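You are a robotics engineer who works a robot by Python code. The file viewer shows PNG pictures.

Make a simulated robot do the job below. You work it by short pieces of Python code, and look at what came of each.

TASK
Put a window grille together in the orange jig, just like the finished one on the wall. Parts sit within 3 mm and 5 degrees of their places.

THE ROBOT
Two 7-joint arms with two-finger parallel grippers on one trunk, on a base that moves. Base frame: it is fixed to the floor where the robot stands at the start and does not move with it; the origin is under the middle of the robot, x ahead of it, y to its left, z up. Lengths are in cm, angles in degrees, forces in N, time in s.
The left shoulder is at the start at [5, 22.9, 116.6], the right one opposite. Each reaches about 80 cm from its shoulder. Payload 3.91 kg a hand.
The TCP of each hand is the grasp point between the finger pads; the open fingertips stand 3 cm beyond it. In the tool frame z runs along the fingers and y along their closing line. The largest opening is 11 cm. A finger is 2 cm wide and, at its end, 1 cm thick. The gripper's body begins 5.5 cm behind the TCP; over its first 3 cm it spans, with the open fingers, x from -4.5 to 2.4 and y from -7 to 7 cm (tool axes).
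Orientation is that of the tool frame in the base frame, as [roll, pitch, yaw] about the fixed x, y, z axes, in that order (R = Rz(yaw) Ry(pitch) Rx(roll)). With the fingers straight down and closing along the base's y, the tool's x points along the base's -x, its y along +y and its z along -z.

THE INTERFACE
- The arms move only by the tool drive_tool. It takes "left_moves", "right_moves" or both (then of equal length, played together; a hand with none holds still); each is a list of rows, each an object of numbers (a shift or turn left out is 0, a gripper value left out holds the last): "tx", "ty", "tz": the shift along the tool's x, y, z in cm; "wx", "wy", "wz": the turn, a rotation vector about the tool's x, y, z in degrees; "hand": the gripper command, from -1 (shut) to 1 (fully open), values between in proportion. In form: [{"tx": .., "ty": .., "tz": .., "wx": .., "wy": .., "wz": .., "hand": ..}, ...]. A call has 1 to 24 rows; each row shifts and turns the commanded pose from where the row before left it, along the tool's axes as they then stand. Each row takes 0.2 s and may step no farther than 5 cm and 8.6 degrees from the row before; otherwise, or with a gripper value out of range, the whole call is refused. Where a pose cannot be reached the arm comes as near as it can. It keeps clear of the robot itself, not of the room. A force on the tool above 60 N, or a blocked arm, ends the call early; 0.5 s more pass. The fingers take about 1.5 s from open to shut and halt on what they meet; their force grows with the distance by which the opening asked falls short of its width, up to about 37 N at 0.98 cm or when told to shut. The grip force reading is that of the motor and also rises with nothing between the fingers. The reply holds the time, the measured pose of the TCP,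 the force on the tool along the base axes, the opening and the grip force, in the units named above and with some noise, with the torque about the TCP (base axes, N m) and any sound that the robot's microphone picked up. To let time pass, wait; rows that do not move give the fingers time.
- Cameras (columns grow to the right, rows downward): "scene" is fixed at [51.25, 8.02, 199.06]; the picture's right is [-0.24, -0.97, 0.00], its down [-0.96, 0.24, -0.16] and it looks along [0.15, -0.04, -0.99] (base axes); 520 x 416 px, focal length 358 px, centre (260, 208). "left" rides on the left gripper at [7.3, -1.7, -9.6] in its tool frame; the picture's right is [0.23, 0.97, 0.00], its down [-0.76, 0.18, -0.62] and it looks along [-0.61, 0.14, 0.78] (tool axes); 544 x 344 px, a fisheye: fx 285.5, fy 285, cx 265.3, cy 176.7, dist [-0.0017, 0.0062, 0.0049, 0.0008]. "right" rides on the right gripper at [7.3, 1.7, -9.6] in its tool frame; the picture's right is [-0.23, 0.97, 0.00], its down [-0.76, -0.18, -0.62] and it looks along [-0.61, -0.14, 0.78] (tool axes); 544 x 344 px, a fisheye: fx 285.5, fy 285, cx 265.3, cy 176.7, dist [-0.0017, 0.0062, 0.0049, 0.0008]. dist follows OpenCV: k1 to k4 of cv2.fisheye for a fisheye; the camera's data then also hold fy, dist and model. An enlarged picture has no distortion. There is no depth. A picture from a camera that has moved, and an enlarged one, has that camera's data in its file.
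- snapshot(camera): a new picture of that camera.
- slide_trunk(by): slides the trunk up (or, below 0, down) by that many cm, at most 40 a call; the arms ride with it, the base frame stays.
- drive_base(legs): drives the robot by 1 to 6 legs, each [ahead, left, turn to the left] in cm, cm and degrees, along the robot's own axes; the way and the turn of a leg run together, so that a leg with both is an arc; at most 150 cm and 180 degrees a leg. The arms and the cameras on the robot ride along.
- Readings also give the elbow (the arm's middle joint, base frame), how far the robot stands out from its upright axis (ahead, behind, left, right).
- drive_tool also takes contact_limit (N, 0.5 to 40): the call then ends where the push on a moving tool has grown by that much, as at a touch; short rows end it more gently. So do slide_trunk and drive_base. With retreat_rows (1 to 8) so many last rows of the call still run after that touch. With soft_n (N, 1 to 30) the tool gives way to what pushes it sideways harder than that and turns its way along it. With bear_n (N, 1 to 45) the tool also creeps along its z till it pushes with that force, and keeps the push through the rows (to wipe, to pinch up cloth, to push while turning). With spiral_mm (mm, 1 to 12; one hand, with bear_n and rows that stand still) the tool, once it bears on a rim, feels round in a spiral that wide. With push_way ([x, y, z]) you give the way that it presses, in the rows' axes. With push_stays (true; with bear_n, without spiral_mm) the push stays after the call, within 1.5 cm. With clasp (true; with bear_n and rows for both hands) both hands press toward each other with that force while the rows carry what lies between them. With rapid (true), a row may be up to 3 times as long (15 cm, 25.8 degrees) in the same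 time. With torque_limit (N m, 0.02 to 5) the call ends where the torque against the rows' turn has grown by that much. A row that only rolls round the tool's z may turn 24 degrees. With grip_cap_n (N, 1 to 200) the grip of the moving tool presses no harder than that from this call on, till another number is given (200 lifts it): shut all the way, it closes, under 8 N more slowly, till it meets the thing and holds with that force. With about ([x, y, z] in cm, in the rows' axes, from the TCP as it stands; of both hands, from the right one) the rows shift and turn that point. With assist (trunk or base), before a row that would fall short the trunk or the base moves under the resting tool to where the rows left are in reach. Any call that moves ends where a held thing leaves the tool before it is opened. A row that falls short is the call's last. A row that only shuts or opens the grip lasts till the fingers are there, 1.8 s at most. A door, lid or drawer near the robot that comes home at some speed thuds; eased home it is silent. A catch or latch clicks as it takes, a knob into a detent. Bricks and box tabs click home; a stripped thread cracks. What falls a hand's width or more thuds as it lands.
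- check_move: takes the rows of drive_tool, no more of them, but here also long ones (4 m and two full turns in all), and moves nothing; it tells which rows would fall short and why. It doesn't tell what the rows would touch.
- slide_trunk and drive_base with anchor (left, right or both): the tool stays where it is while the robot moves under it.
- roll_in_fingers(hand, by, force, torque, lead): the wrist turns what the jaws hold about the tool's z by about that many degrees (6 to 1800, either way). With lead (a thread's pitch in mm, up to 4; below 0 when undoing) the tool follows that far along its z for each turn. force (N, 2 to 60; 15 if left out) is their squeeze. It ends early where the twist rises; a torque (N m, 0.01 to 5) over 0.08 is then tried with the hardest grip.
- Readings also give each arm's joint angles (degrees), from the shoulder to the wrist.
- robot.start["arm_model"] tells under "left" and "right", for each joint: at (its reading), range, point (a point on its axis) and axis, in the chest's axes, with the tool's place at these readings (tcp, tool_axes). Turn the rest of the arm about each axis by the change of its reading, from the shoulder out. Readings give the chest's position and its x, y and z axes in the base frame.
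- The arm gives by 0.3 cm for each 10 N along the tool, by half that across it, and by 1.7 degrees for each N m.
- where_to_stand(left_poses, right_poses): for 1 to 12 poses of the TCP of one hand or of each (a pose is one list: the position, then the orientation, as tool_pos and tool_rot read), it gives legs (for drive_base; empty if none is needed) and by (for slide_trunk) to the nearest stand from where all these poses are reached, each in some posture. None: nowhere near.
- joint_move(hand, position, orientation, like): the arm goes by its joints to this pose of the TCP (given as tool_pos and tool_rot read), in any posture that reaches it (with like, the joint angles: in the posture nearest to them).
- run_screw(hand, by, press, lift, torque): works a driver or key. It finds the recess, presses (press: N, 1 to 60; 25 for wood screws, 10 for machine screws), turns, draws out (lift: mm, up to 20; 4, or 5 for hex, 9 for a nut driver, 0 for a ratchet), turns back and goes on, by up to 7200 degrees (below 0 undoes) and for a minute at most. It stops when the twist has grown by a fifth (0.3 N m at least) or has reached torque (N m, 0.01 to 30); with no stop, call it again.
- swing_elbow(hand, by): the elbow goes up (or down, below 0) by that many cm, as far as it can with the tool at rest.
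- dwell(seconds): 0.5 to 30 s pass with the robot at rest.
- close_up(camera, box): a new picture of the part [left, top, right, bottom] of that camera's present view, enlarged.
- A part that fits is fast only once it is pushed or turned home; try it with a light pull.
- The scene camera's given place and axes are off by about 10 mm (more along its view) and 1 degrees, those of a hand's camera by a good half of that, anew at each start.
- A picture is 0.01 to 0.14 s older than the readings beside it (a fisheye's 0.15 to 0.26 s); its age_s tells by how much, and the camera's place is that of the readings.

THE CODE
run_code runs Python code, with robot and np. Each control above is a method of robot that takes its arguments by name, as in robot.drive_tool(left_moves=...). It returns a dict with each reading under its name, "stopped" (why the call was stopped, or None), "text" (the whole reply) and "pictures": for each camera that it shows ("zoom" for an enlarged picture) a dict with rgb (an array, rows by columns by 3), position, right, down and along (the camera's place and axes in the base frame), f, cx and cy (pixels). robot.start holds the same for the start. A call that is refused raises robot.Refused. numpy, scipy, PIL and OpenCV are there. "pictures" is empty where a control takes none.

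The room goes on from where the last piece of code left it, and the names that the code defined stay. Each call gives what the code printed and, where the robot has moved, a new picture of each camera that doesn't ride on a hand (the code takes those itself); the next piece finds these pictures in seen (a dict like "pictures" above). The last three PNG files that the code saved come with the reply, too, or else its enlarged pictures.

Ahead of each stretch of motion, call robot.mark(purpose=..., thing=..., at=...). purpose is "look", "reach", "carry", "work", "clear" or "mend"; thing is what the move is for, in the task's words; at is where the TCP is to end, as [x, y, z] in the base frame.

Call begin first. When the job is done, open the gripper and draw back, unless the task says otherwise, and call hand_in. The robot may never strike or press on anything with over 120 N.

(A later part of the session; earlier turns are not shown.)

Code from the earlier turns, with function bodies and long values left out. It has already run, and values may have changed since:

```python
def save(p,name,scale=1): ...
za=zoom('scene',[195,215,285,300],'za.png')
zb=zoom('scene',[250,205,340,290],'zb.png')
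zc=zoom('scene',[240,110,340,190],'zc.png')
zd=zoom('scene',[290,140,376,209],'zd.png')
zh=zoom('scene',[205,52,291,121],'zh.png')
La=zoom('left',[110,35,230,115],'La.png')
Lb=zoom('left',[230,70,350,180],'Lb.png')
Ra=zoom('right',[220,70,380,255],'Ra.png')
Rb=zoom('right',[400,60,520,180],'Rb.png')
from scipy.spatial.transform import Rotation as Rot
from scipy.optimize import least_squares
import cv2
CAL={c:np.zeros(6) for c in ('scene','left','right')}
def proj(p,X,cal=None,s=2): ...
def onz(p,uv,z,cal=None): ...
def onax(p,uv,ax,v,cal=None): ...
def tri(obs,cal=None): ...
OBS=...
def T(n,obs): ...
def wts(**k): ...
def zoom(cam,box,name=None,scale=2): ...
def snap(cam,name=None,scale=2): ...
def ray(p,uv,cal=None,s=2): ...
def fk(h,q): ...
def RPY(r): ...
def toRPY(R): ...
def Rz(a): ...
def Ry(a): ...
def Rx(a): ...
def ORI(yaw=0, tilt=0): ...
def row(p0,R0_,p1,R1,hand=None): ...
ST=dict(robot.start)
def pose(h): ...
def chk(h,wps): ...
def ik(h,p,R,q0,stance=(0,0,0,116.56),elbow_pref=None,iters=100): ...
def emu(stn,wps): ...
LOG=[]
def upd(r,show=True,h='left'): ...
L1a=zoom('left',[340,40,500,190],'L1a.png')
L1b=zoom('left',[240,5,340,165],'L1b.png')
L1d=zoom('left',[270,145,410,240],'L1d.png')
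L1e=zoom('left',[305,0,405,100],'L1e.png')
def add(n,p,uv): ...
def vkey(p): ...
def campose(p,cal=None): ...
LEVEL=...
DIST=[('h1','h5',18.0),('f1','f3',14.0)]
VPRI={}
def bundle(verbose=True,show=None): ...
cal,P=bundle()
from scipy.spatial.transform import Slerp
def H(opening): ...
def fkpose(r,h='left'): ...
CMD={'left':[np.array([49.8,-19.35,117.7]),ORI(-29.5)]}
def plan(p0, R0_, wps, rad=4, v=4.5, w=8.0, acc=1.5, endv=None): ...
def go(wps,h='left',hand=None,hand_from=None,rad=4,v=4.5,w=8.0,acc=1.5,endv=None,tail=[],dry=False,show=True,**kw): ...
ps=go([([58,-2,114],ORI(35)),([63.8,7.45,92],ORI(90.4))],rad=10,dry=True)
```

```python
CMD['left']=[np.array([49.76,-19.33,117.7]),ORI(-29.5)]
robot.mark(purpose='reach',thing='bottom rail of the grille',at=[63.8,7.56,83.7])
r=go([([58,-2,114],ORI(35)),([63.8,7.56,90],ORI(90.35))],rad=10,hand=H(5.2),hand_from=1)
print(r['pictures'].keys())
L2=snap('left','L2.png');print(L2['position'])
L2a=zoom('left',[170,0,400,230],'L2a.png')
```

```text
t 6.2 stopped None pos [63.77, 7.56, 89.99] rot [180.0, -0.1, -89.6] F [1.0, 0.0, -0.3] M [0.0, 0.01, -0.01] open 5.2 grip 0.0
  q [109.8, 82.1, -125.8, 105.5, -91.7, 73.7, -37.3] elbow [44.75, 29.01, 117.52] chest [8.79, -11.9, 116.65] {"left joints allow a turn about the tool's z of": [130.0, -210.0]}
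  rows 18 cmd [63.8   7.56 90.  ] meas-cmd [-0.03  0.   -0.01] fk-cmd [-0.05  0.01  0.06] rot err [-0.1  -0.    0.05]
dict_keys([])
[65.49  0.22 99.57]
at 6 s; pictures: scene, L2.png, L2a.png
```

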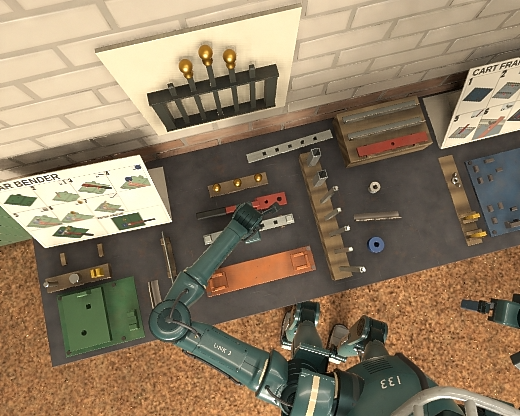

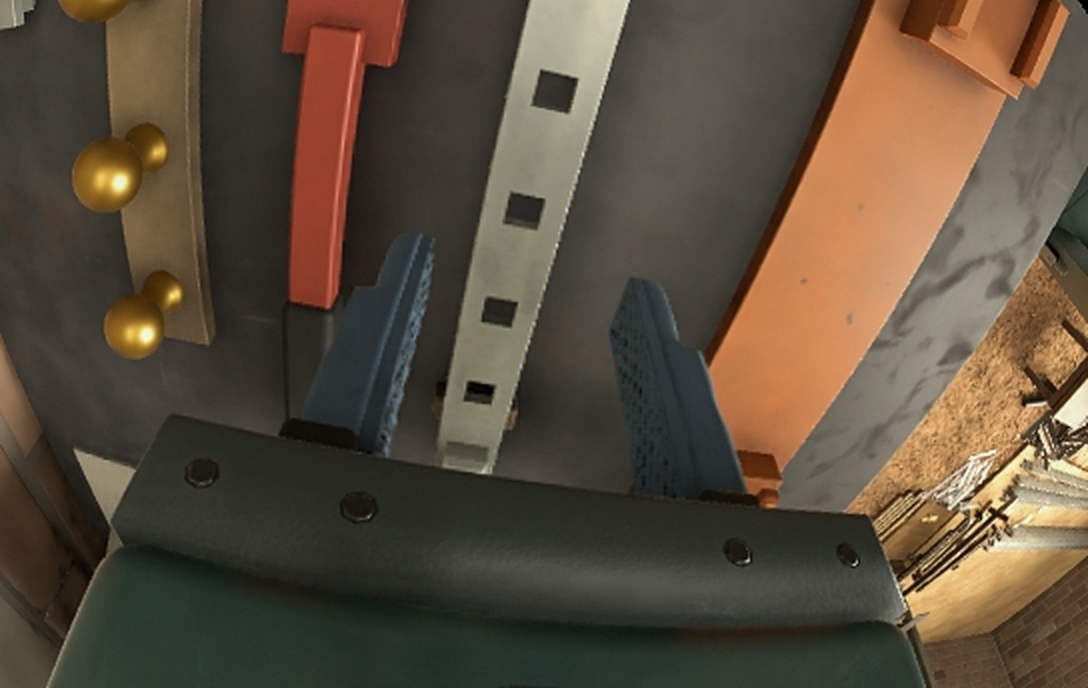

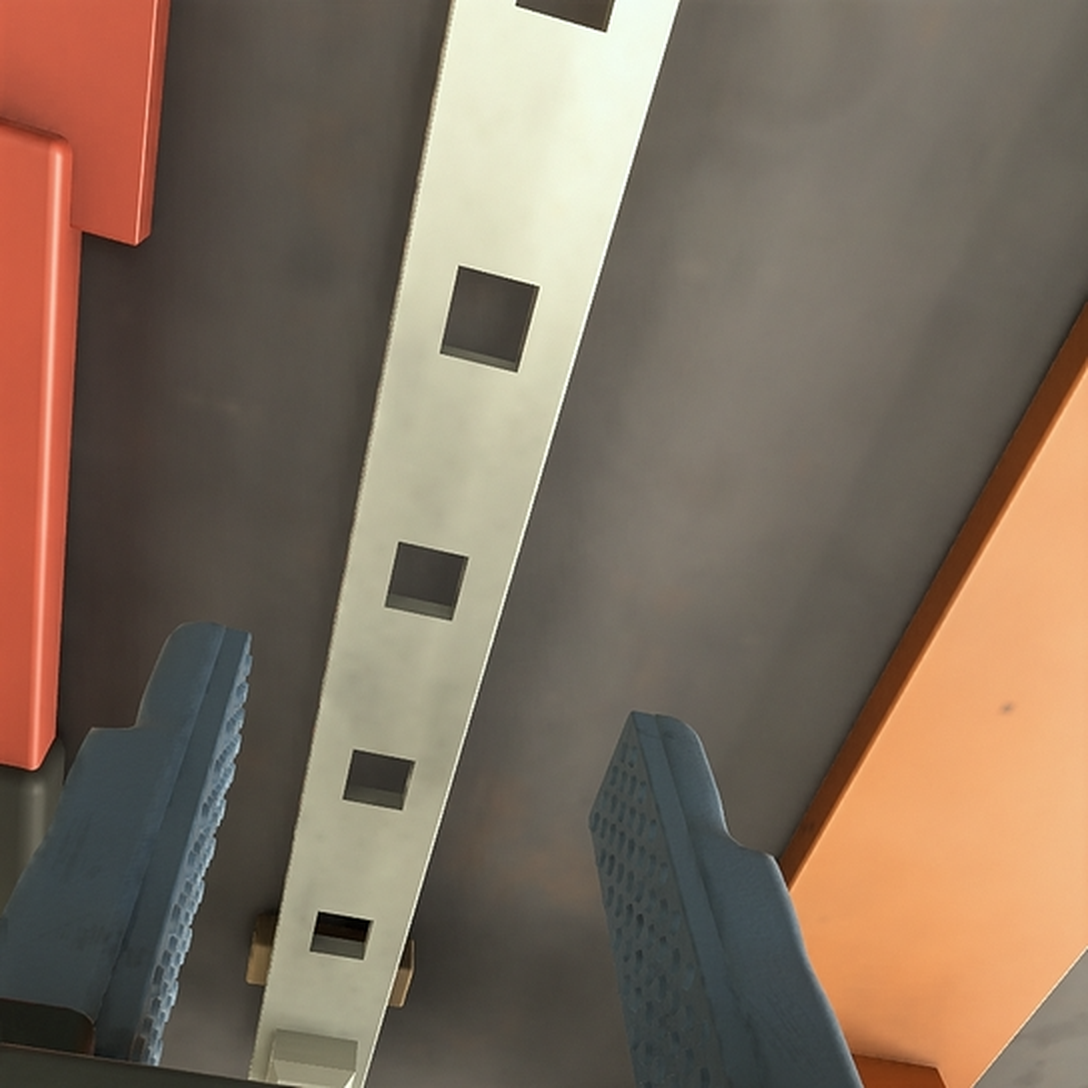

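```python
def quadc(c):
    a,b,c_,d=[np.array([*x,1.]) for x in c];x=np.cross(np.cross(a,c_),np.cross(b,d));return tuple(x[:2]/x[2])
CAMT=np.array([7.3,-1.7,-9.6])
def prior(p,s=0.06):
    pc,R=CMD['left'];pe=(pc*2+np.array(ST['left_tool_pos'])+fkpose(ST)[0])/4
    d=(pe+R@CAMT-p['position'])*0.8
    VPRI[vkey(p)]=(np.array([*d,0,0,0]),np.array([s,s,s,.06,.06,.06]));CAL[vkey(p)]=np.array([*d,0,0,0]);return d
print(prior(L2a))
new={'h4':quadc([(458,265),(540,286),(517,373),(440,353)]),'h3':quadc([(399,541),(469,557),(452,620),(385,605)]),'h2':quadc([(353,749),(415,761),(402,810),(342,798)]),'h1':quadc([(318,910),(374,919),(363,959),(310,950)]),'s1':(1007,708)}
for n,uv in new.items(): print(n,uv,proj(L2a,P[n]),onz(L2a,uv,P[n][2]));add(n,L2a,uv)
for n,uv in dict(f2=(107,175),f1=(134,326),s2=(861,207)).items(): print(n,uv,proj(L2,P[n]));add(n,L2,uv)
cal,P=bundle();CAL.update(cal)
for uv in [(250,632),(632,712),(590,822)]: print(onz(L2a,uv,87)-CMD['left'][0])
```

```text
[0.03 0.04 0.03]
h4 (np.float64(488.3698230868298), np.float64(320.592218531824)) [494.98 310.08] [63.89  3.24 82.  ]
h3 (np.float64(426.1581699346405), np.float64(581.481045751634)) [430.52 575.22] [63.85  7.7  82.  ]
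h2 (np.float64(377.78933929141397), np.float64(779.8601978933929)) [381.43 776.12] [63.82 12.18 82.  ]
h1 (np.float64(340.9618185830942), np.float64(935.0028691238138)) [341.78 932.52] [63.78 16.65 82.  ]
s1 (1007, 708) [1012.7   704.02] [51.57  7.94 81.2 ]
f2 (107, 175) [105.55 169.95]
f1 (134, 326) [132.15 323.41]
s2 (861, 207) [863.89 205.28]
scene [ 0.16 -0.55  0.44  0.09  0.32 -0.42]
left [ 0.22 -0.04 -1.37 -0.25 -0.06 -0.24]
right [ 0.06 -0.17  0.42 -0.11  0.03  0.18]
('left', array([ 32.03,  11.91, 127.21])) [-0.    0.01 -0.02 -0.02 -0.04  0.01]
('left', array([ 42.77, -17.26, 127.2 ])) [-0.    0.01 -0.03  0.03  0.03  0.03]
('left', array([65.49,  0.22, 99.57])) [ 0.03  0.04  0.05  0.01  0.   -0.04]
('right', array([ 24.64, -13.68, 126.9 ])) [-0.01  0.01 -0.02  0.   -0.   -0.  ]
Bnl [46.53 24.78 81.69] 1.2
Bfl [52.74 24.77 81.69] 0.8
Bnr [46.79 -9.65 81.68] 2.0
Bfr [53.01 -9.63 81.69] 2.0
s1 [51.46  7.91 81.2 ] 1.0
s2 [50.58  3.92 81.19] 0.9
h1 [63.72 16.67 81.99] 1.4
h2 [63.74 12.18 81.99] 2.0
h3 [63.77  7.67 81.98] 1.2
h4 [63.81  3.18 81.98] 1.3
h5 [63.84 -1.33 81.99] 1.2
f1 [79.23 14.76 84.16] 0.5
f2 [79.26  7.77 84.16] 0.9
f3 [79.34  0.76 84.15] 0.3
b1 [ 44.49 -17.46 109.21] 2.7
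b2 [ 49.94 -17.45 102.7 ] 4.3
b3 [ 55.46 -17.39 106.33] 1.2
b4 [ 60.95 -17.37 102.7 ] 1.4
b5 [ 66.44 -17.32 106.33] 1.7
rk1 [ 41.47 -20.25  85.18] 1.0
rk2 [ 41.44 -14.68  85.18] 2.1
th3 [ 87.87 -12.35  82.23] 2.2
th5 [ 88.48 -21.31  82.23] 0.3
tnl [85.5   2.5  82.23] 0.2
tfl [88.41  2.71 82.23] 0.6
tnr [ 87.39 -27.38  82.23] 1.0
tfr [ 90.29 -27.2   82.23] 0.9
p2fl [ 81.16 -16.05  95.7 ] 1.8
p2fr [ 81.15 -18.47  95.71] 0.6
p2nl [ 78.74 -16.06  95.71] 1.8
p1nl [ 71.73 -16.09  95.71] 2.0
p1fl [ 74.12 -16.1   95.7 ] 2.4
p1nr [ 71.77 -18.46  95.72] 2.7
[ 2.63 -0.83 -3.  ]
[-2.92 -0.87 -3.  ]
[-2.97  1.17 -3.  ]
at 6 s; pictures: none, as the robot has not moved
```

```python
r=go([([63.82,7.65,83.65],ORI(90.38))],acc=1.2,endv=0.6,tail=[{'hand':-1}])
L3=snap('left','L3.png')
L3a=zoom('left',[170,0,400,230],'L3a.png');print(prior(L3a))
S3=zoom('scene',[195,195,305,283],'S3.png')
```

```text
t 8.4 stopped None pos [63.87, 7.55, 83.77] rot [180.0, -0.1, -89.7] F [0.2, -0.4, 0.3] M [-0.01, 0.01, 0.0] open 2.98 grip 36.9
  q [97.6, 78.3, -124.5, 101.3, -94.0, 63.1, -36.8] elbow [46.28, 27.84, 116.25] chest [8.79, -11.89, 116.37] {"left joints allow a turn about the tool's z of": [130.0, -200.0]}
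  rows 7 cmd [63.82  7.65 83.65] meas-cmd [ 0.05 -0.1   0.12] fk-cmd [ 0.01 -0.08 -0.02] rot err [-0.1  -0.   -0.08]
[0.16 0.11 0.08]
at 8 s; pictures: scene, L3.png, L3a.png, S3.png
```

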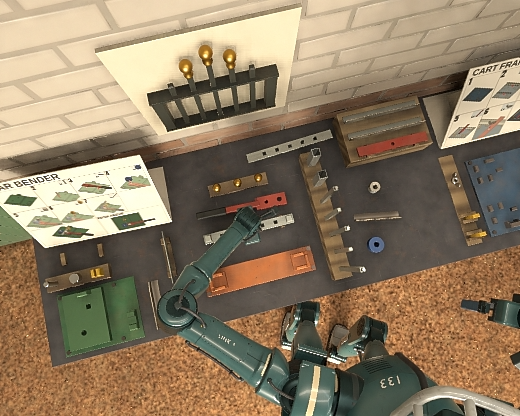

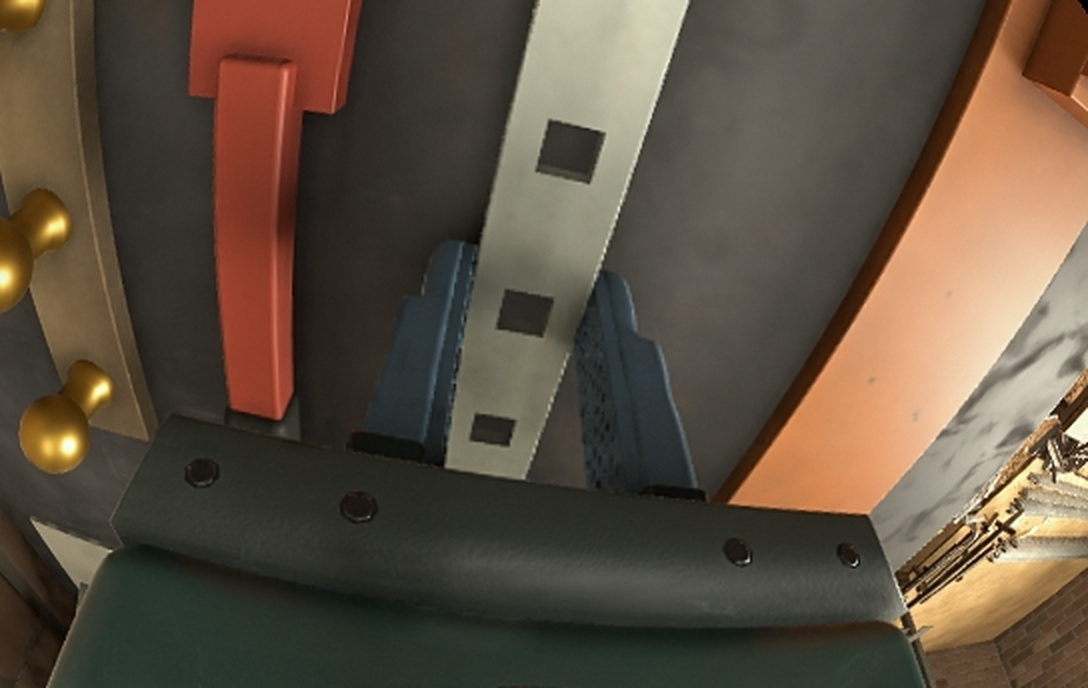

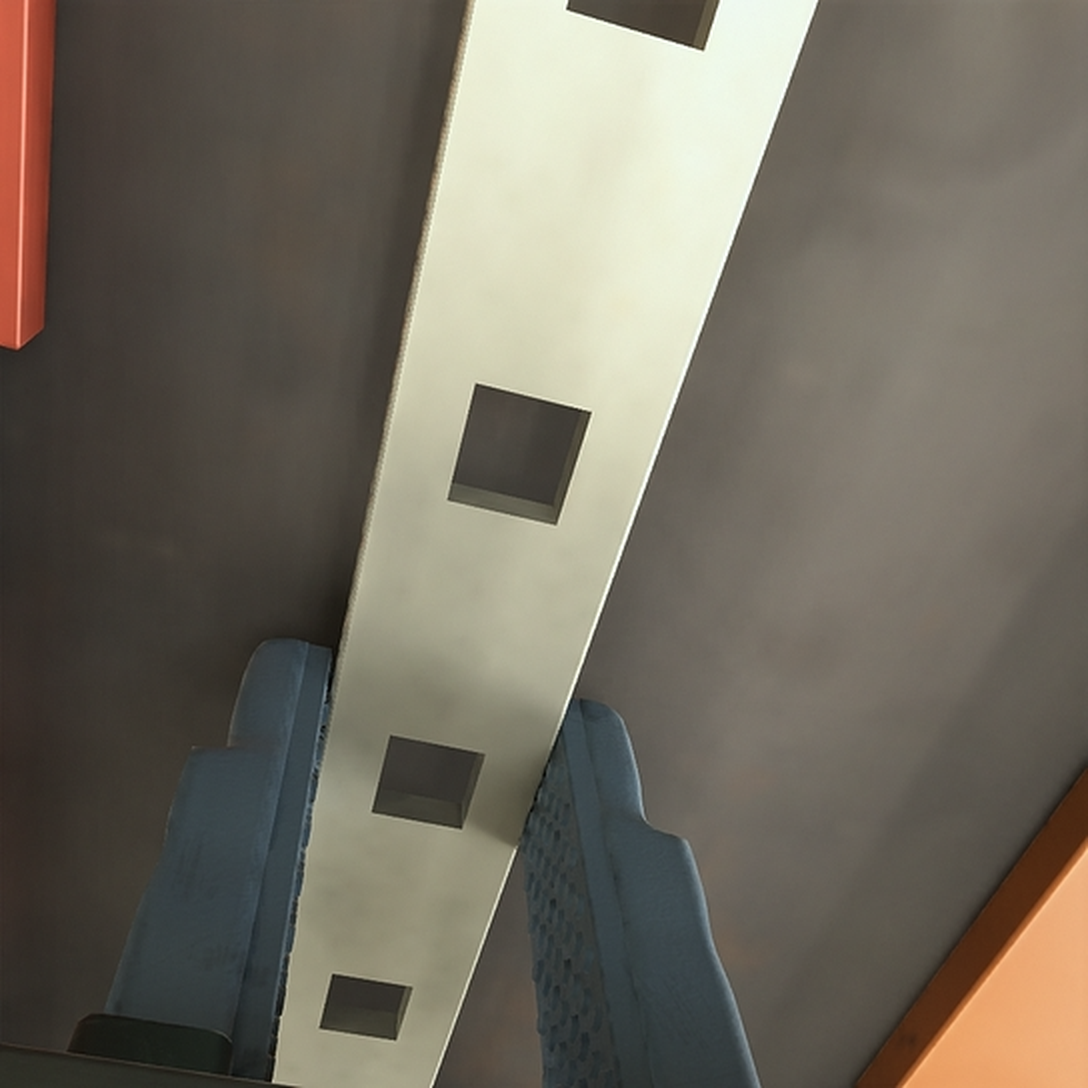

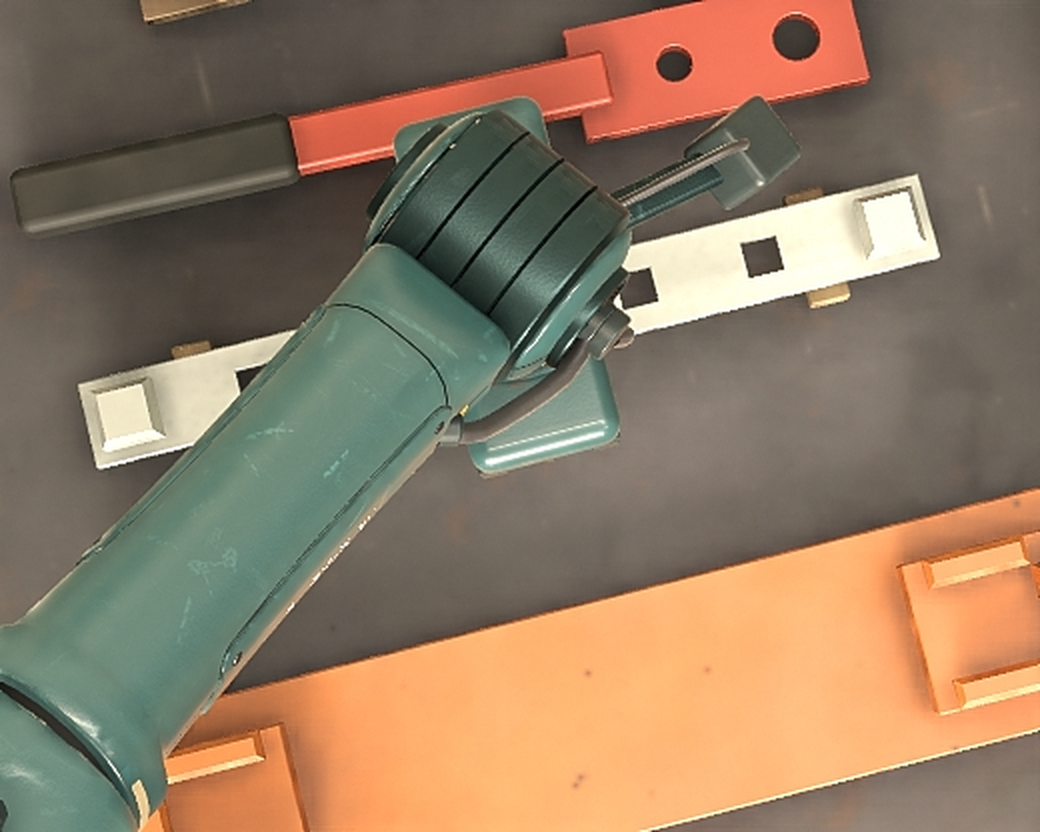

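```python
c1=[onz(S3,uv,81.99) for uv in [(78,385),(97,470),(918,174),(941,258)]]
c0=[onz(p,uv,81.99) for p,uv in [(za,(160,202)),(za,(181,291)),(zb,(492,84)),(zb,(514,170))]]
print(np.array(c1),np.array(c0),np.mean(c1,0),np.mean(c0,0))
new={'h4':quadc([(476,383),(592,412),(556,525),(447,499)]),'h3':quadc([(390,735),(485,753),(462,829),(371,812)]),'h2':quadc([(332,974),(412,986),(396,1040),(319,1028)])}
for n,uv in new.items(): print(n,onz(L3a,uv,81.99),P[n])
print('s1',onz(L3,(872,381),81.2),P['s1'],onz(L3,(949,295),81.2),P['s2'])
Bm=np.mean([P[n] for n in ('Bnl','Bfl','Bnr','Bfr')],0);d=P['Bnl']+P['Bfl']-P['Bnr']-P['Bfr']
JY=np.degrees(np.arctan2(-d[0],d[1]));print('jig centre',Bm,'yaw',JY)
pads=[T('a',[(za,(408,708)),(Lb,(458,236)),(Rb,(440,453))]),T('b',[(za,(371,552)),(Lb,(394,476)),(Rb,(401,597))]),T('c',[(zb,(513,641)),(La,(482,503)),(Ra,(832,245)),(L1e,(592,69))]),T('d',[(zb,(474,489)),(La,(489,729)),(L1e,(603,406))])]
print(np.mean(pads,0))
```

```text
[[65.15 22.67 81.99]
 [62.14 22.67 81.99]
 [65.38 -7.32 81.99]
 [62.33 -7.36 81.99]] [[65.17 22.68 81.99]
 [62.12 22.63 81.99]
 [65.31 -7.33 81.99]
 [62.32 -7.31 81.99]] [63.75  7.66 81.99] [63.73  7.67 81.99]
h4 [63.75  3.18 81.99] [63.81  3.18 81.98]
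h3 [63.72  7.73 81.99] [63.77  7.67 81.98]
h2 [63.7  12.28 81.99] [63.74 12.18 81.99]
s1 [51.23  7.98 81.2 ] [51.46  7.91 81.2 ] [50.38  3.97 81.2 ] [50.58  3.92 81.19]
jig centre [49.77  7.57 81.69] yaw 0.44529709175690224
a [47.16 18.33 83.24] [[-1.9, 1.4], [-3.4, 1.2], [-0.5, -0.3]]
b [52.26 18.38 83.26] [[-2.0, 1.8], [-3.3, 2.1], [-1.0, -0.5]]
c [47.31 -3.24 83.16] [[0.5, -0.4], [-0.2, 0.1], [0.4, -0.8], [0.5, 0.5]]
d [52.38 -3.23 83.17] [[-0.0, -0.9], [0.0, 1.3], [-0.1, -3.6]]
[49.78  7.56 83.21]
at 8 s; pictures: none, as the robot has not moved
```

```python
robot.mark(purpose='carry',thing='bottom rail into the orange jig',at=[49.83,7.56,85.4])
r=go([([63.82,7.65,89],ORI(90.38)),([49.83,7.56,89.5],ORI(90.42)),([49.83,7.56,86.8],ORI(90.42))],rad=3,v=3.5,acc=1.0,endv=0.6)
S4=zoom('scene',[260,225,346,294],'S4.png')
S4b=zoom('scene',[185,240,271,309],'S4b.png')
L4=snap('left','L4.png');prior(L4)
```

```text
t 11.1 stopped None pos [49.86, 7.52, 86.66] rot [180.0, -0.1, -89.6] F [-0.1, 0.1, -4.4] M [-0.01, -0.02, -0.02] open 2.98 grip 36.8
  q [96.1, 97.1, -121.1, 133.6, -108.4, 72.7, -20.6] elbow [37.99, 33.59, 115.08] chest [8.83, -11.88, 116.37] {"left joints allow a turn about the tool's z of": [150.0, -190.0]}
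  rows 11 cmd [49.83  7.56 86.8 ] meas-cmd [ 0.03 -0.04 -0.14] fk-cmd [ 0.08  0.05 -0.23] rot err [-0.1  -0.   -0.02]
at 11 s; pictures: scene, S4.png, S4b.png, L4.png
```

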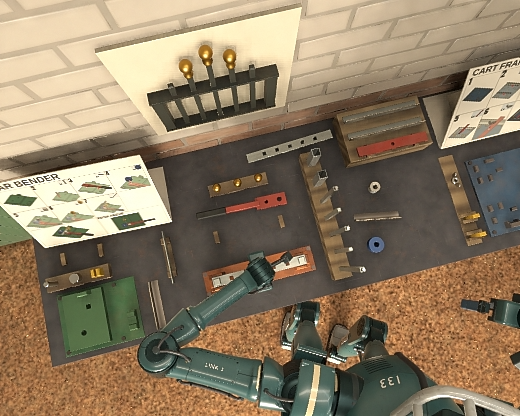

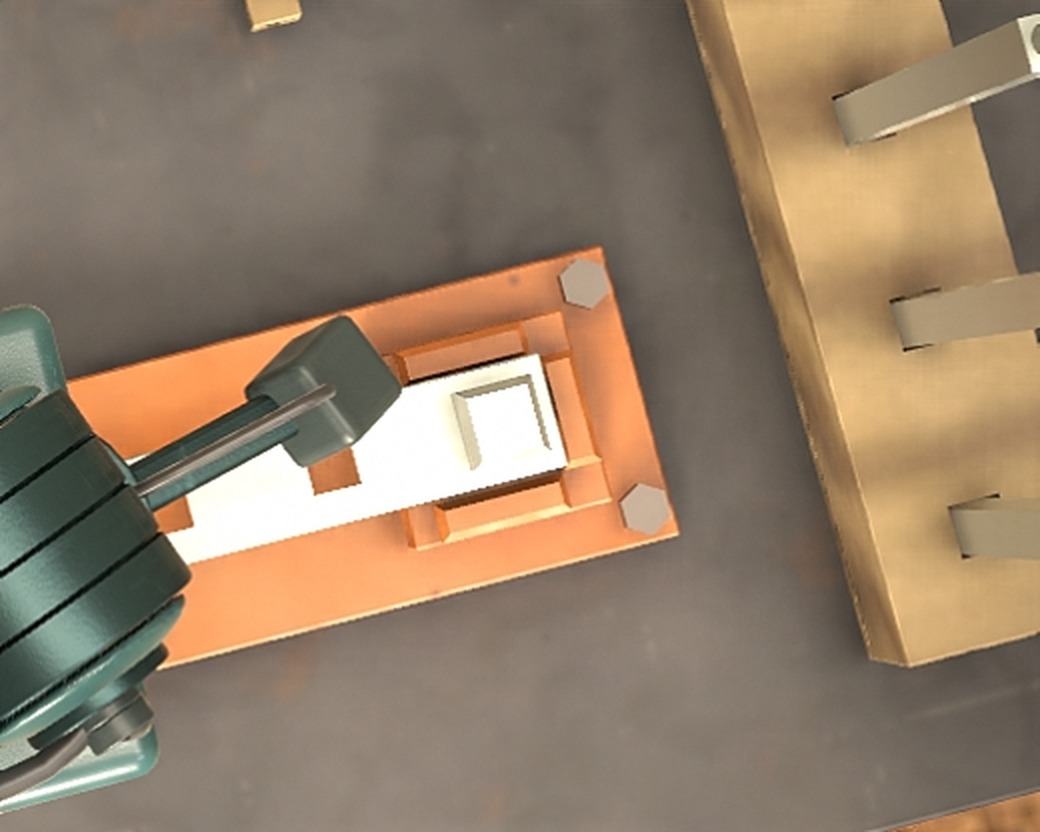

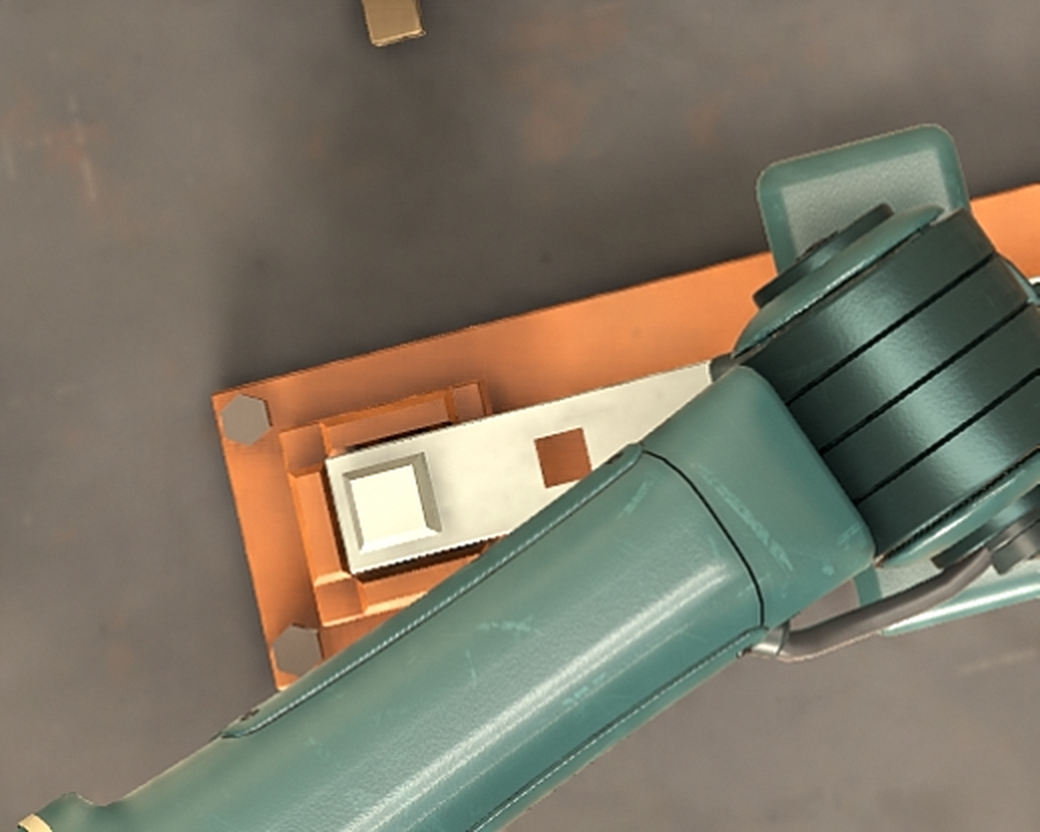

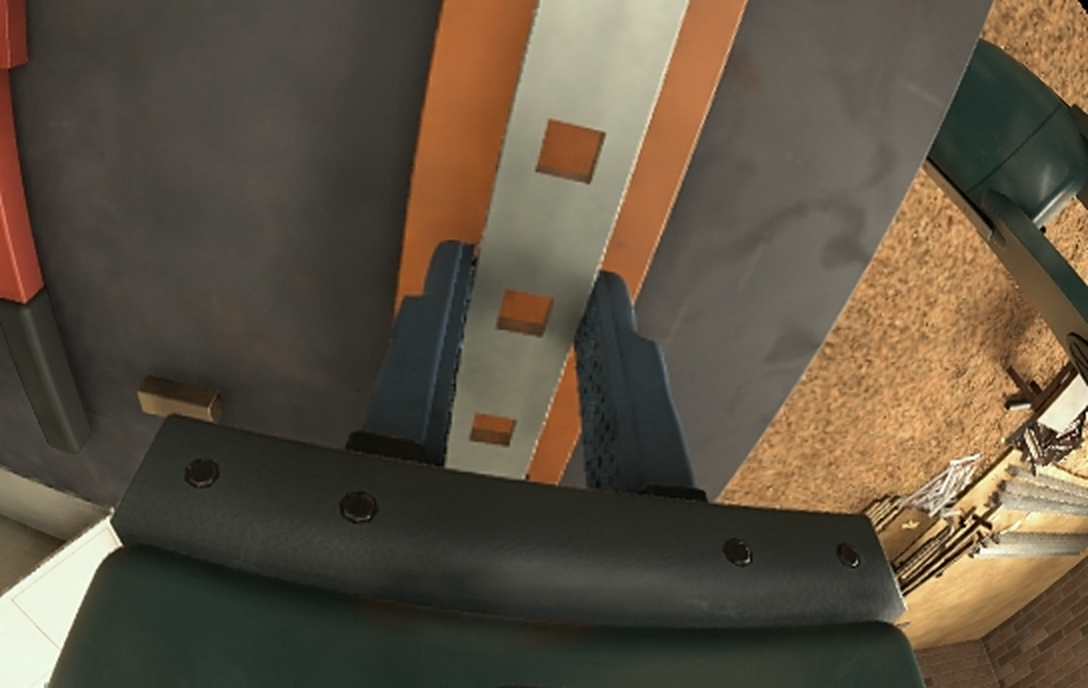

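```python
c=np.array([onz(S4,(539,354),85.0),onz(S4,(567,466),85.0),onz(S4b,(326,459),85.0),onz(S4b,(353,574),85.0)]);print(c,c.mean(0))
e=np.array([49.775,7.565])-c.mean(0)[:2];print(e)
assert np.abs(e).max()<0.2
r=go([([49.83+e[0],7.56+e[1],86.4],ORI(90.42)),([49.83+e[0],7.56+e[1],85.2],ORI(90.42))],v=0.4,contact_limit=9)
S5=zoom('scene',[260,225,346,294],'S4.png')
S5b=zoom('scene',[185,240,271,309],'S4b.png')
```

```text
[[51.45 -7.47 85.  ]
 [48.48 -7.43 85.  ]
 [51.26 22.5  85.  ]
 [48.25 22.45 85.  ]] [49.86  7.51 85.  ]
[-0.09  0.05]
t 12.9 stopped stopped in row 5 (left hand): the force on the tool changed by as much as was asked; the commanded pose now lies on the row's line, as far along as the tool got pos [49.77, 7.63, 85.37] rot [180.0, -0.2, -89.7] F [-0.7, -0.6, -2.4] M [0.05, 0.03, -0.05] open 2.98 grip 36.9
  q [94.4, 96.1, -122.2, 132.7, -110.0, 70.2, -20.0] elbow [38.46, 33.15, 114.89] chest [8.81, -11.88, 116.36] {"left joints allow a turn about the tool's z of": [150.0, -190.0], 'stopped in row 5 (left hand)': "the force on the tool changed by as much as was asked; the commanded pose now lies on the row's line, as far along as the tool got"}
  rows 5 cmd [49.74  7.61 85.2 ] meas-cmd [0.03 0.02 0.17] fk-cmd [0.09 0.02 0.19] rot err [-0.2  -0.   -0.12]
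at 13 s; pictures: scene, S4.png, S4b.png
```

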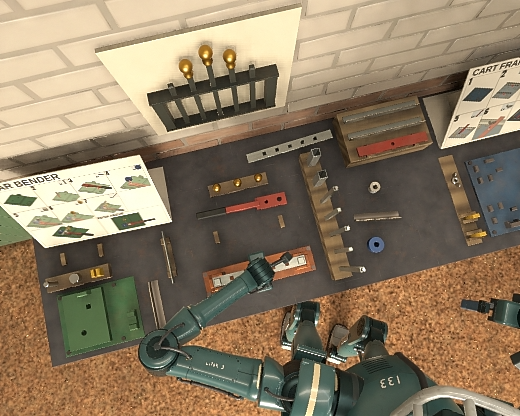

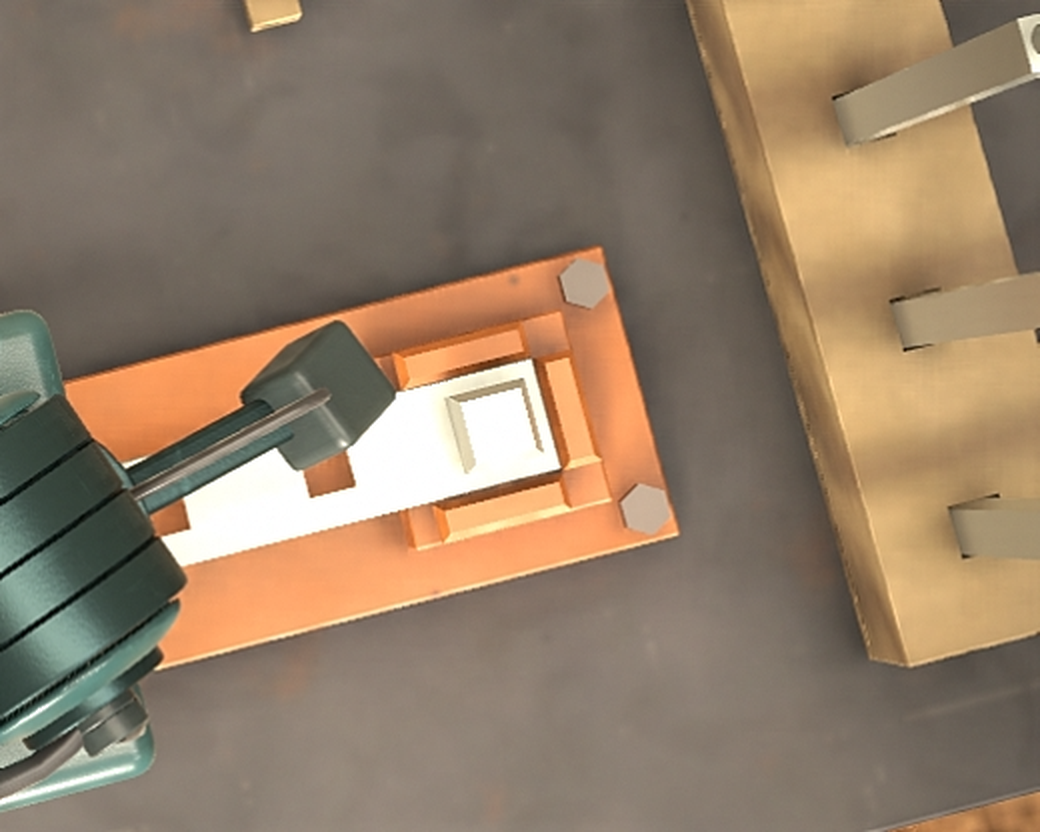

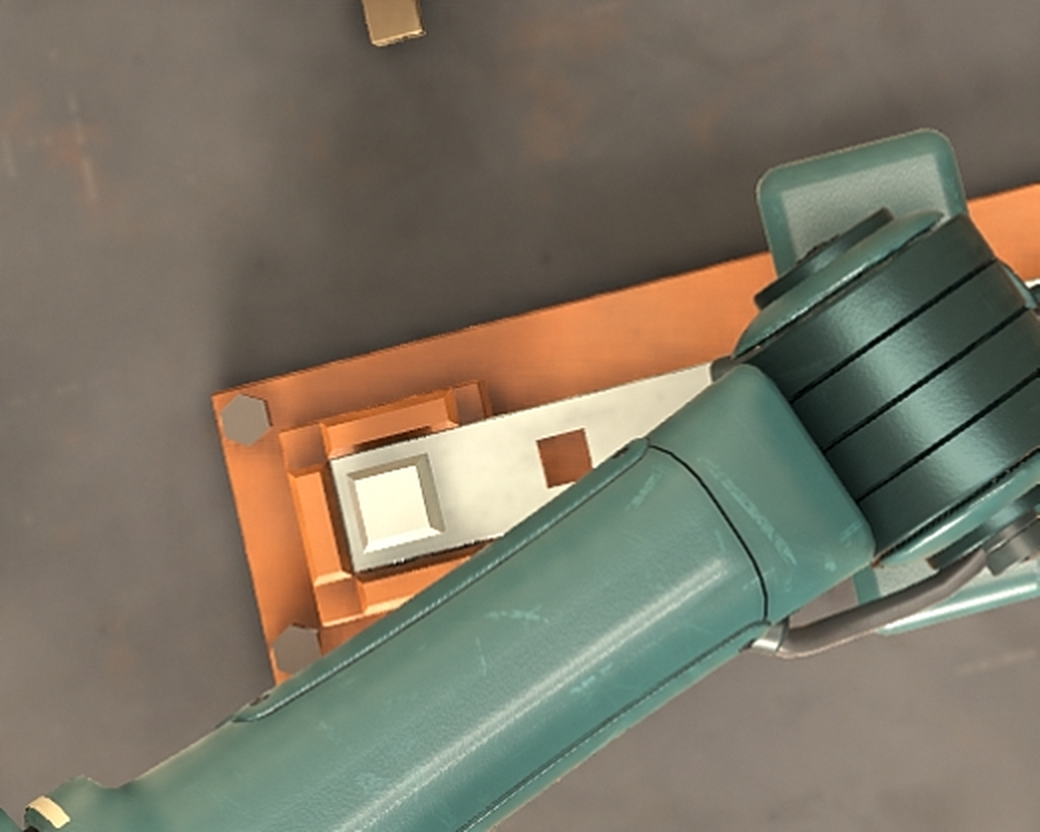

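```python
CMD['left'][0]=np.array([49.74,7.61,85.38])
robot.mark(purpose='clear',thing='bottom rail',at=[49.74,7.61,91])
upd(robot.drive_tool(left_moves=[{'hand':H(4.6)}]))
robot.mark(purpose='reach',thing='first post',at=[79.95,-17.26,94.5])
r=go([([49.74,7.61,92],ORI(90.4)),([77,-8,101],ORI(90.4)),([79.95,-17.26,100.5],ORI(90.4))],rad=5)
L5=snap('left','L5.png');print(prior(L5))
L5a=zoom('left',[190,0,380,190],'L5a.png')
S6=zoom('scene',[195,225,325,329],'S6.png')
```

```text
t 13.6 stopped None pos [49.78, 7.62, 85.37] rot [180.0, -0.2, -89.7] F [0.2, -0.5, 1.3] M [0.02, 0.0, -0.02] open 4.58 grip 0.1
  q [94.4, 96.0, -122.2, 132.7, -110.0, 70.2, -20.0] elbow [38.46, 33.15, 114.89] chest [8.8, -11.89, 116.37] {'left_mean force': [-0.18, -0.02, -0.71], 'right_mean force': [0.29, 0.0, -0.03], "left joints allow a turn about the tool's z of": [150.0, -190.0]}
t 16.9 stopped None pos [80.05, -17.07, 100.52] rot [179.9, -0.2, -89.7] F [0.3, 0.0, 0.1] M [0.02, 0.01, 0.01] open 4.58 grip 0.0
  q [95.8, 20.6, -101.6, 27.5, -78.9, 90.4, -53.9] elbow [54.5, -1.43, 118.69] chest [8.8, -11.88, 116.33] {"left joints allow a turn about the tool's z of": [120.0, -220.0]}
  rows 14 cmd [ 79.95 -17.26 100.5 ] meas-cmd [0.1  0.19 0.02] fk-cmd [0.12 0.07 0.04] rot err [-0.2  0.1 -0.1]
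[ 0.05  0.1  -0.01]
at 17 s; pictures: scene, L5.png, L5a.png, S6.png
```

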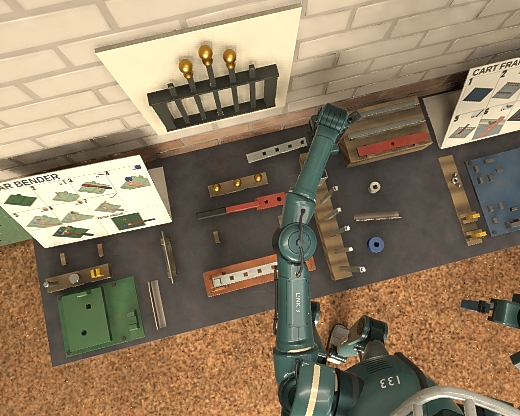

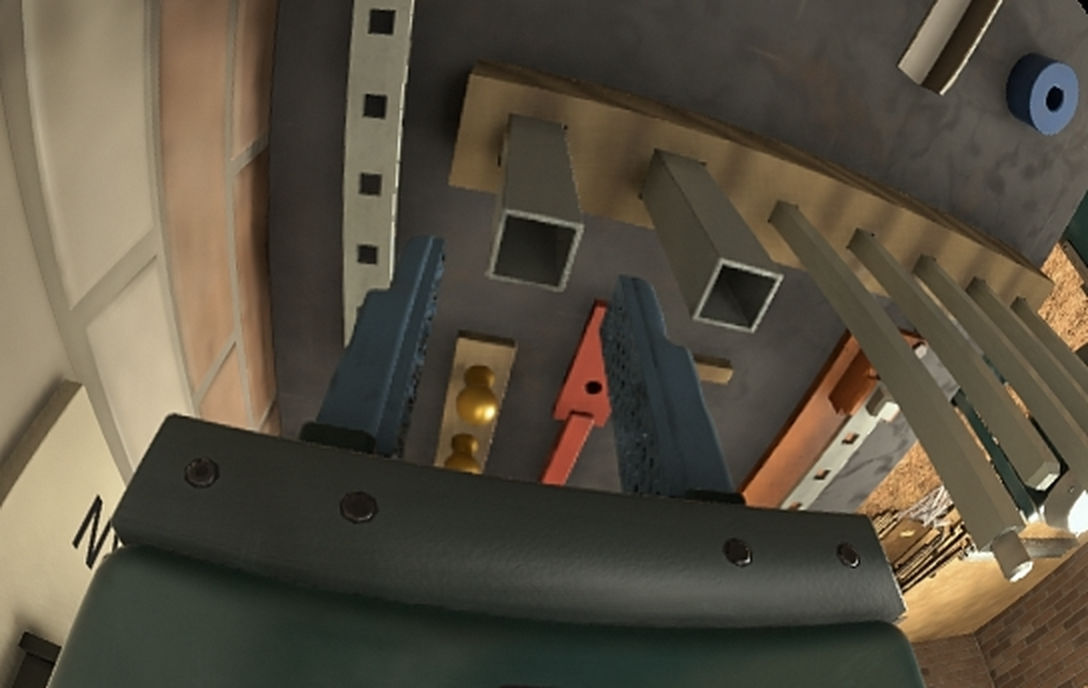

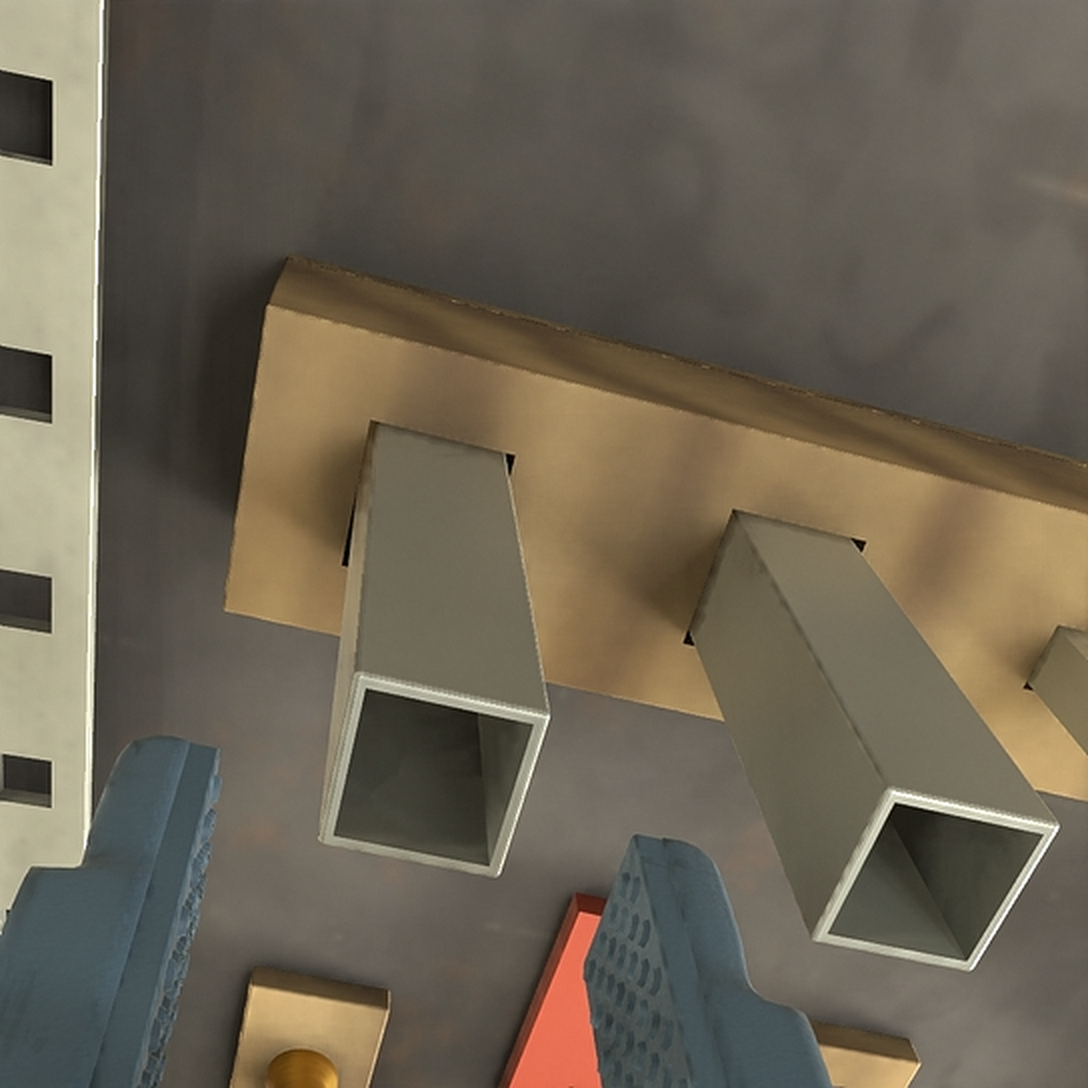

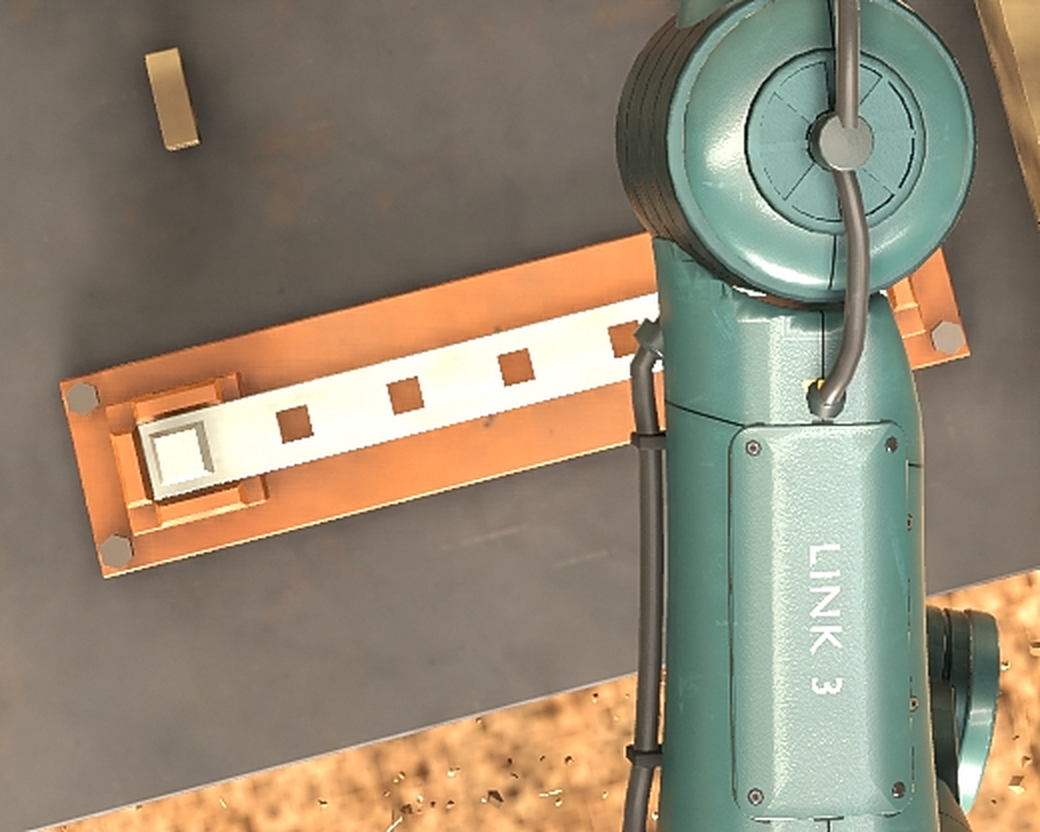

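```python
new=dict(p2fr=(358,673),p2nr=(550,713),p2nl=(498,877),p2fl=(323,842),p1fr=(891,788),p1nr=(1059,824),p1nl=(971,970),p1fl=(812,939))
add('p2nr',zd,(378,182));add('p1fr',zd,(429,355))
for n,uv in new.items(): print(n,onz(L5a,uv,95.71),P.get(n));add(n,L5a,uv)
for n,uv in dict(th5=(381,21),th3=(370,184),f3=(477,405)).items(): print(n,onz(L5,uv,P[n][2]),P[n]);add(n,L5,uv)
for n,uv in dict(s1=(872,381),s2=(949,295),f1=(55,433)).items(): add(n,L3,uv)
cal,P=bundle();CAL.update(cal)
p2=np.mean([P['p2'+k] for k in ('fr','fl','nr','nl')],0);p1=np.mean([P['p1'+k] for k in ('fr','fl','nr','nl')],0);print(p2,p1)
print('sockets',[onz(L5a,uv,85.18) for uv in [(371,420),(516,455),(341,564),(735,509),(867,541),(683,642)]])
T('board corner',[(L5,(82,385)),(zh,(965,650))])
print('wall foot',onz(L5,(277,30),80.15),onz(L5,(275,380),80.15))
```

```text
p2fr [ 80.9  -18.47  95.71] [ 81.15 -18.47  95.71]
p2nr [ 78.46 -18.51  95.71] None
p2nl [ 78.45 -16.02  95.71] [ 78.74 -16.06  95.71]
p2fl [ 80.87 -16.01  95.71] [ 81.16 -16.05  95.7 ]
p1fr [ 73.85 -18.53  95.71] None
p1nr [ 71.45 -18.55  95.71] [ 71.77 -18.46  95.72]
p1nl [ 71.43 -16.09  95.71] [ 71.73 -16.09  95.71]
p1fl [ 73.87 -16.06  95.71] [ 74.12 -16.1   95.7 ]
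th5 [ 88.35 -21.4   82.23] [ 88.48 -21.31  82.23]
th3 [ 87.75 -12.36  82.23] [ 87.87 -12.35  82.23]
f3 [79.15  0.79 84.15] [79.34  0.76 84.15]
scene [ 0.29 -0.41  0.35  0.16  0.31 -0.22]
left [ 0.2  -0.07 -1.48 -0.31 -0.15 -0.08]
right [ 0.08 -0.2   0.3  -0.14 -0.06  0.33]
('left', array([ 32.03,  11.91, 127.21])) [ 0.05  0.04  0.01 -0.02 -0.04  0.02]
('left', array([ 42.77, -17.26, 127.2 ])) [-0.05  0.    0.    0.02  0.03  0.02]
('left', array([65.39,  0.18, 93.18])) [ 0.17  0.11  0.05 -0.   -0.02  0.02]
('left', array([65.49,  0.22, 99.57])) [-0.03  0.03  0.1   0.01  0.02 -0.03]
('left', array([ 81.7 , -24.61, 110.13])) [ 0.09  0.11 -0.05 -0.01  0.01 -0.03]
('right', array([ 24.64, -13.68, 126.9 ])) [-0.01  0.01 -0.02  0.   -0.01 -0.01]
Bnl [46.58 24.75 81.82] 1.4
Bfl [52.79 24.72 81.82] 0.8
Bnr [46.73 -9.66 81.82] 1.9
Bfr [52.94 -9.67 81.83] 2.1
s1 [51.45  7.87 81.34] 1.1
s2 [50.56  3.88 81.34] 1.1
h1 [63.74 16.59 82.13] 1.4
h2 [63.74 12.1  82.13] 2.0
h3 [63.75  7.59 82.13] 1.2
h4 [63.78  3.1  82.12] 1.3
h5 [63.8  -1.41 82.13] 1.2
f1 [79.24 14.62 84.3 ] 0.9
f2 [79.24  7.63 84.3 ] 0.8
f3 [79.3   0.62 84.3 ] 0.6
b1 [ 44.36 -17.47 109.33] 2.6
b2 [ 49.82 -17.47 102.84] 4.3
b3 [ 55.33 -17.43 106.47] 1.3
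b4 [ 60.82 -17.43 102.84] 1.3
b5 [ 66.3  -17.4  106.47] 1.8
rk1 [ 41.36 -20.24  85.31] 1.0
rk2 [ 41.35 -14.67  85.31] 2.0
th3 [ 87.78 -12.5   82.39] 2.3
th5 [ 88.36 -21.47  82.39] 0.6
tnl [85.46  2.34 82.4 ] 0.3
tfl [88.37  2.54 82.4 ] 0.6
tnr [ 87.24 -27.53  82.4 ] 1.1
tfr [ 90.14 -27.36  82.4 ] 0.9
p2fl [ 80.99 -16.16  95.88] 2.3
p2fr [ 81.01 -18.59  95.88] 0.7
p2nl [ 78.59 -16.17  95.89] 2.2
p1nl [ 71.61 -16.19  95.88] 2.1
p1fl [ 74.02 -16.18  95.86] 3.6
p1nr [ 71.63 -18.6   95.87] 4.6
p2nr [ 78.59 -18.6   95.85] 0.9
p1fr [ 74.03 -18.63  95.9 ] 0.8
[ 79.79 -17.38  95.87] [ 72.82 -17.4   95.88]
sockets [array([ 81.19, -18.64,  85.18]), array([ 78.44, -18.66,  85.18]), array([ 81.21, -15.91,  85.18]), array([ 74.1 , -18.66,  85.18]), array([ 71.39, -18.68,  85.18]), array([ 74.15, -15.93,  85.18])]
board corner [ 94.74 -11.31  99.53] [[1.0, 0.2], [0.3, -1.7]]
wall foot [ 94.79 -20.07  80.15] [94.95  6.05 80.15]
at 17 s; pictures: none, as the robot has not moved
```

```python
def sync(h='left',wz=0.0,k=0.6):
    p,R=CMD[h];pm=(np.array(ST[h+'_tool_pos'])+fkpose(ST,h)[0])/2+[0,0,wz]
    Rm=Rot.from_matrix([RPY(ST[h+'_tool_rot']),fkpose(ST,h)[1]]).mean().as_matrix()
    d=Rot.from_matrix(Rm@R.T).as_rotvec()
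    CMD[h]=[p+k*(pm-p),Rot.from_rotvec(d*0.8).as_matrix()@R]
sync()
r=go([([79.8,-17.38,99],ORI(90.1)),([79.8,-17.38,94.5],ORI(90.1))],acc=1.2,endv=0.6,tail=[{'hand':-1}])
L6a=zoom('left',[190,20,380,250],'L6a.png');print(prior(L6a))
print('plug',[onz(S5b,uv,83.85) for uv in [(339,476),(428,453),(447,531),(361,555)]],[onz(S5b,uv,85.4) for uv in [(350,481),(414,465),(432,531),(366,548)]])
print('holes',[onz(S6,uv,83.85) for uv in [(295,424),(406,395),(516,367)]])
```

```text
t 19.0 stopped None pos [79.74, -17.51, 94.52] rot [180.0, -0.2, -89.7] F [-0.4, 0.2, 0.1] M [0.0, 0.01, -0.01] open 2.49 grip 36.3
  q [90.1, 21.2, -101.7, 29.3, -79.7, 84.4, -52.6] elbow [54.73, -0.94, 115.9] chest [8.8, -11.89, 116.33] {"left joints allow a turn about the tool's z of": [120.0, -220.0]}
  rows 7 cmd [ 79.8  -17.38  94.5 ] meas-cmd [-0.06 -0.13  0.02] fk-cmd [ 0.03  0.01 -0.1 ] rot err [-0.2 -0.   0.2]
[0.01 0.07 0.05]
plug [array([50.78, 22.38, 83.85]), array([50.8 , 19.99, 83.85]), array([48.73, 19.96, 83.85]), array([48.68, 22.27, 83.85])] [array([50.6 , 21.94, 85.4 ]), array([50.6 , 20.25, 85.4 ]), array([48.86, 20.17, 85.4 ]), array([48.86, 21.91, 85.4 ])]
holes [array([49.79, 16.51, 83.85]), array([49.82, 12.  , 83.85]), array([49.83,  7.52, 83.85])]
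at 19 s; pictures: scene, L6a.png
```

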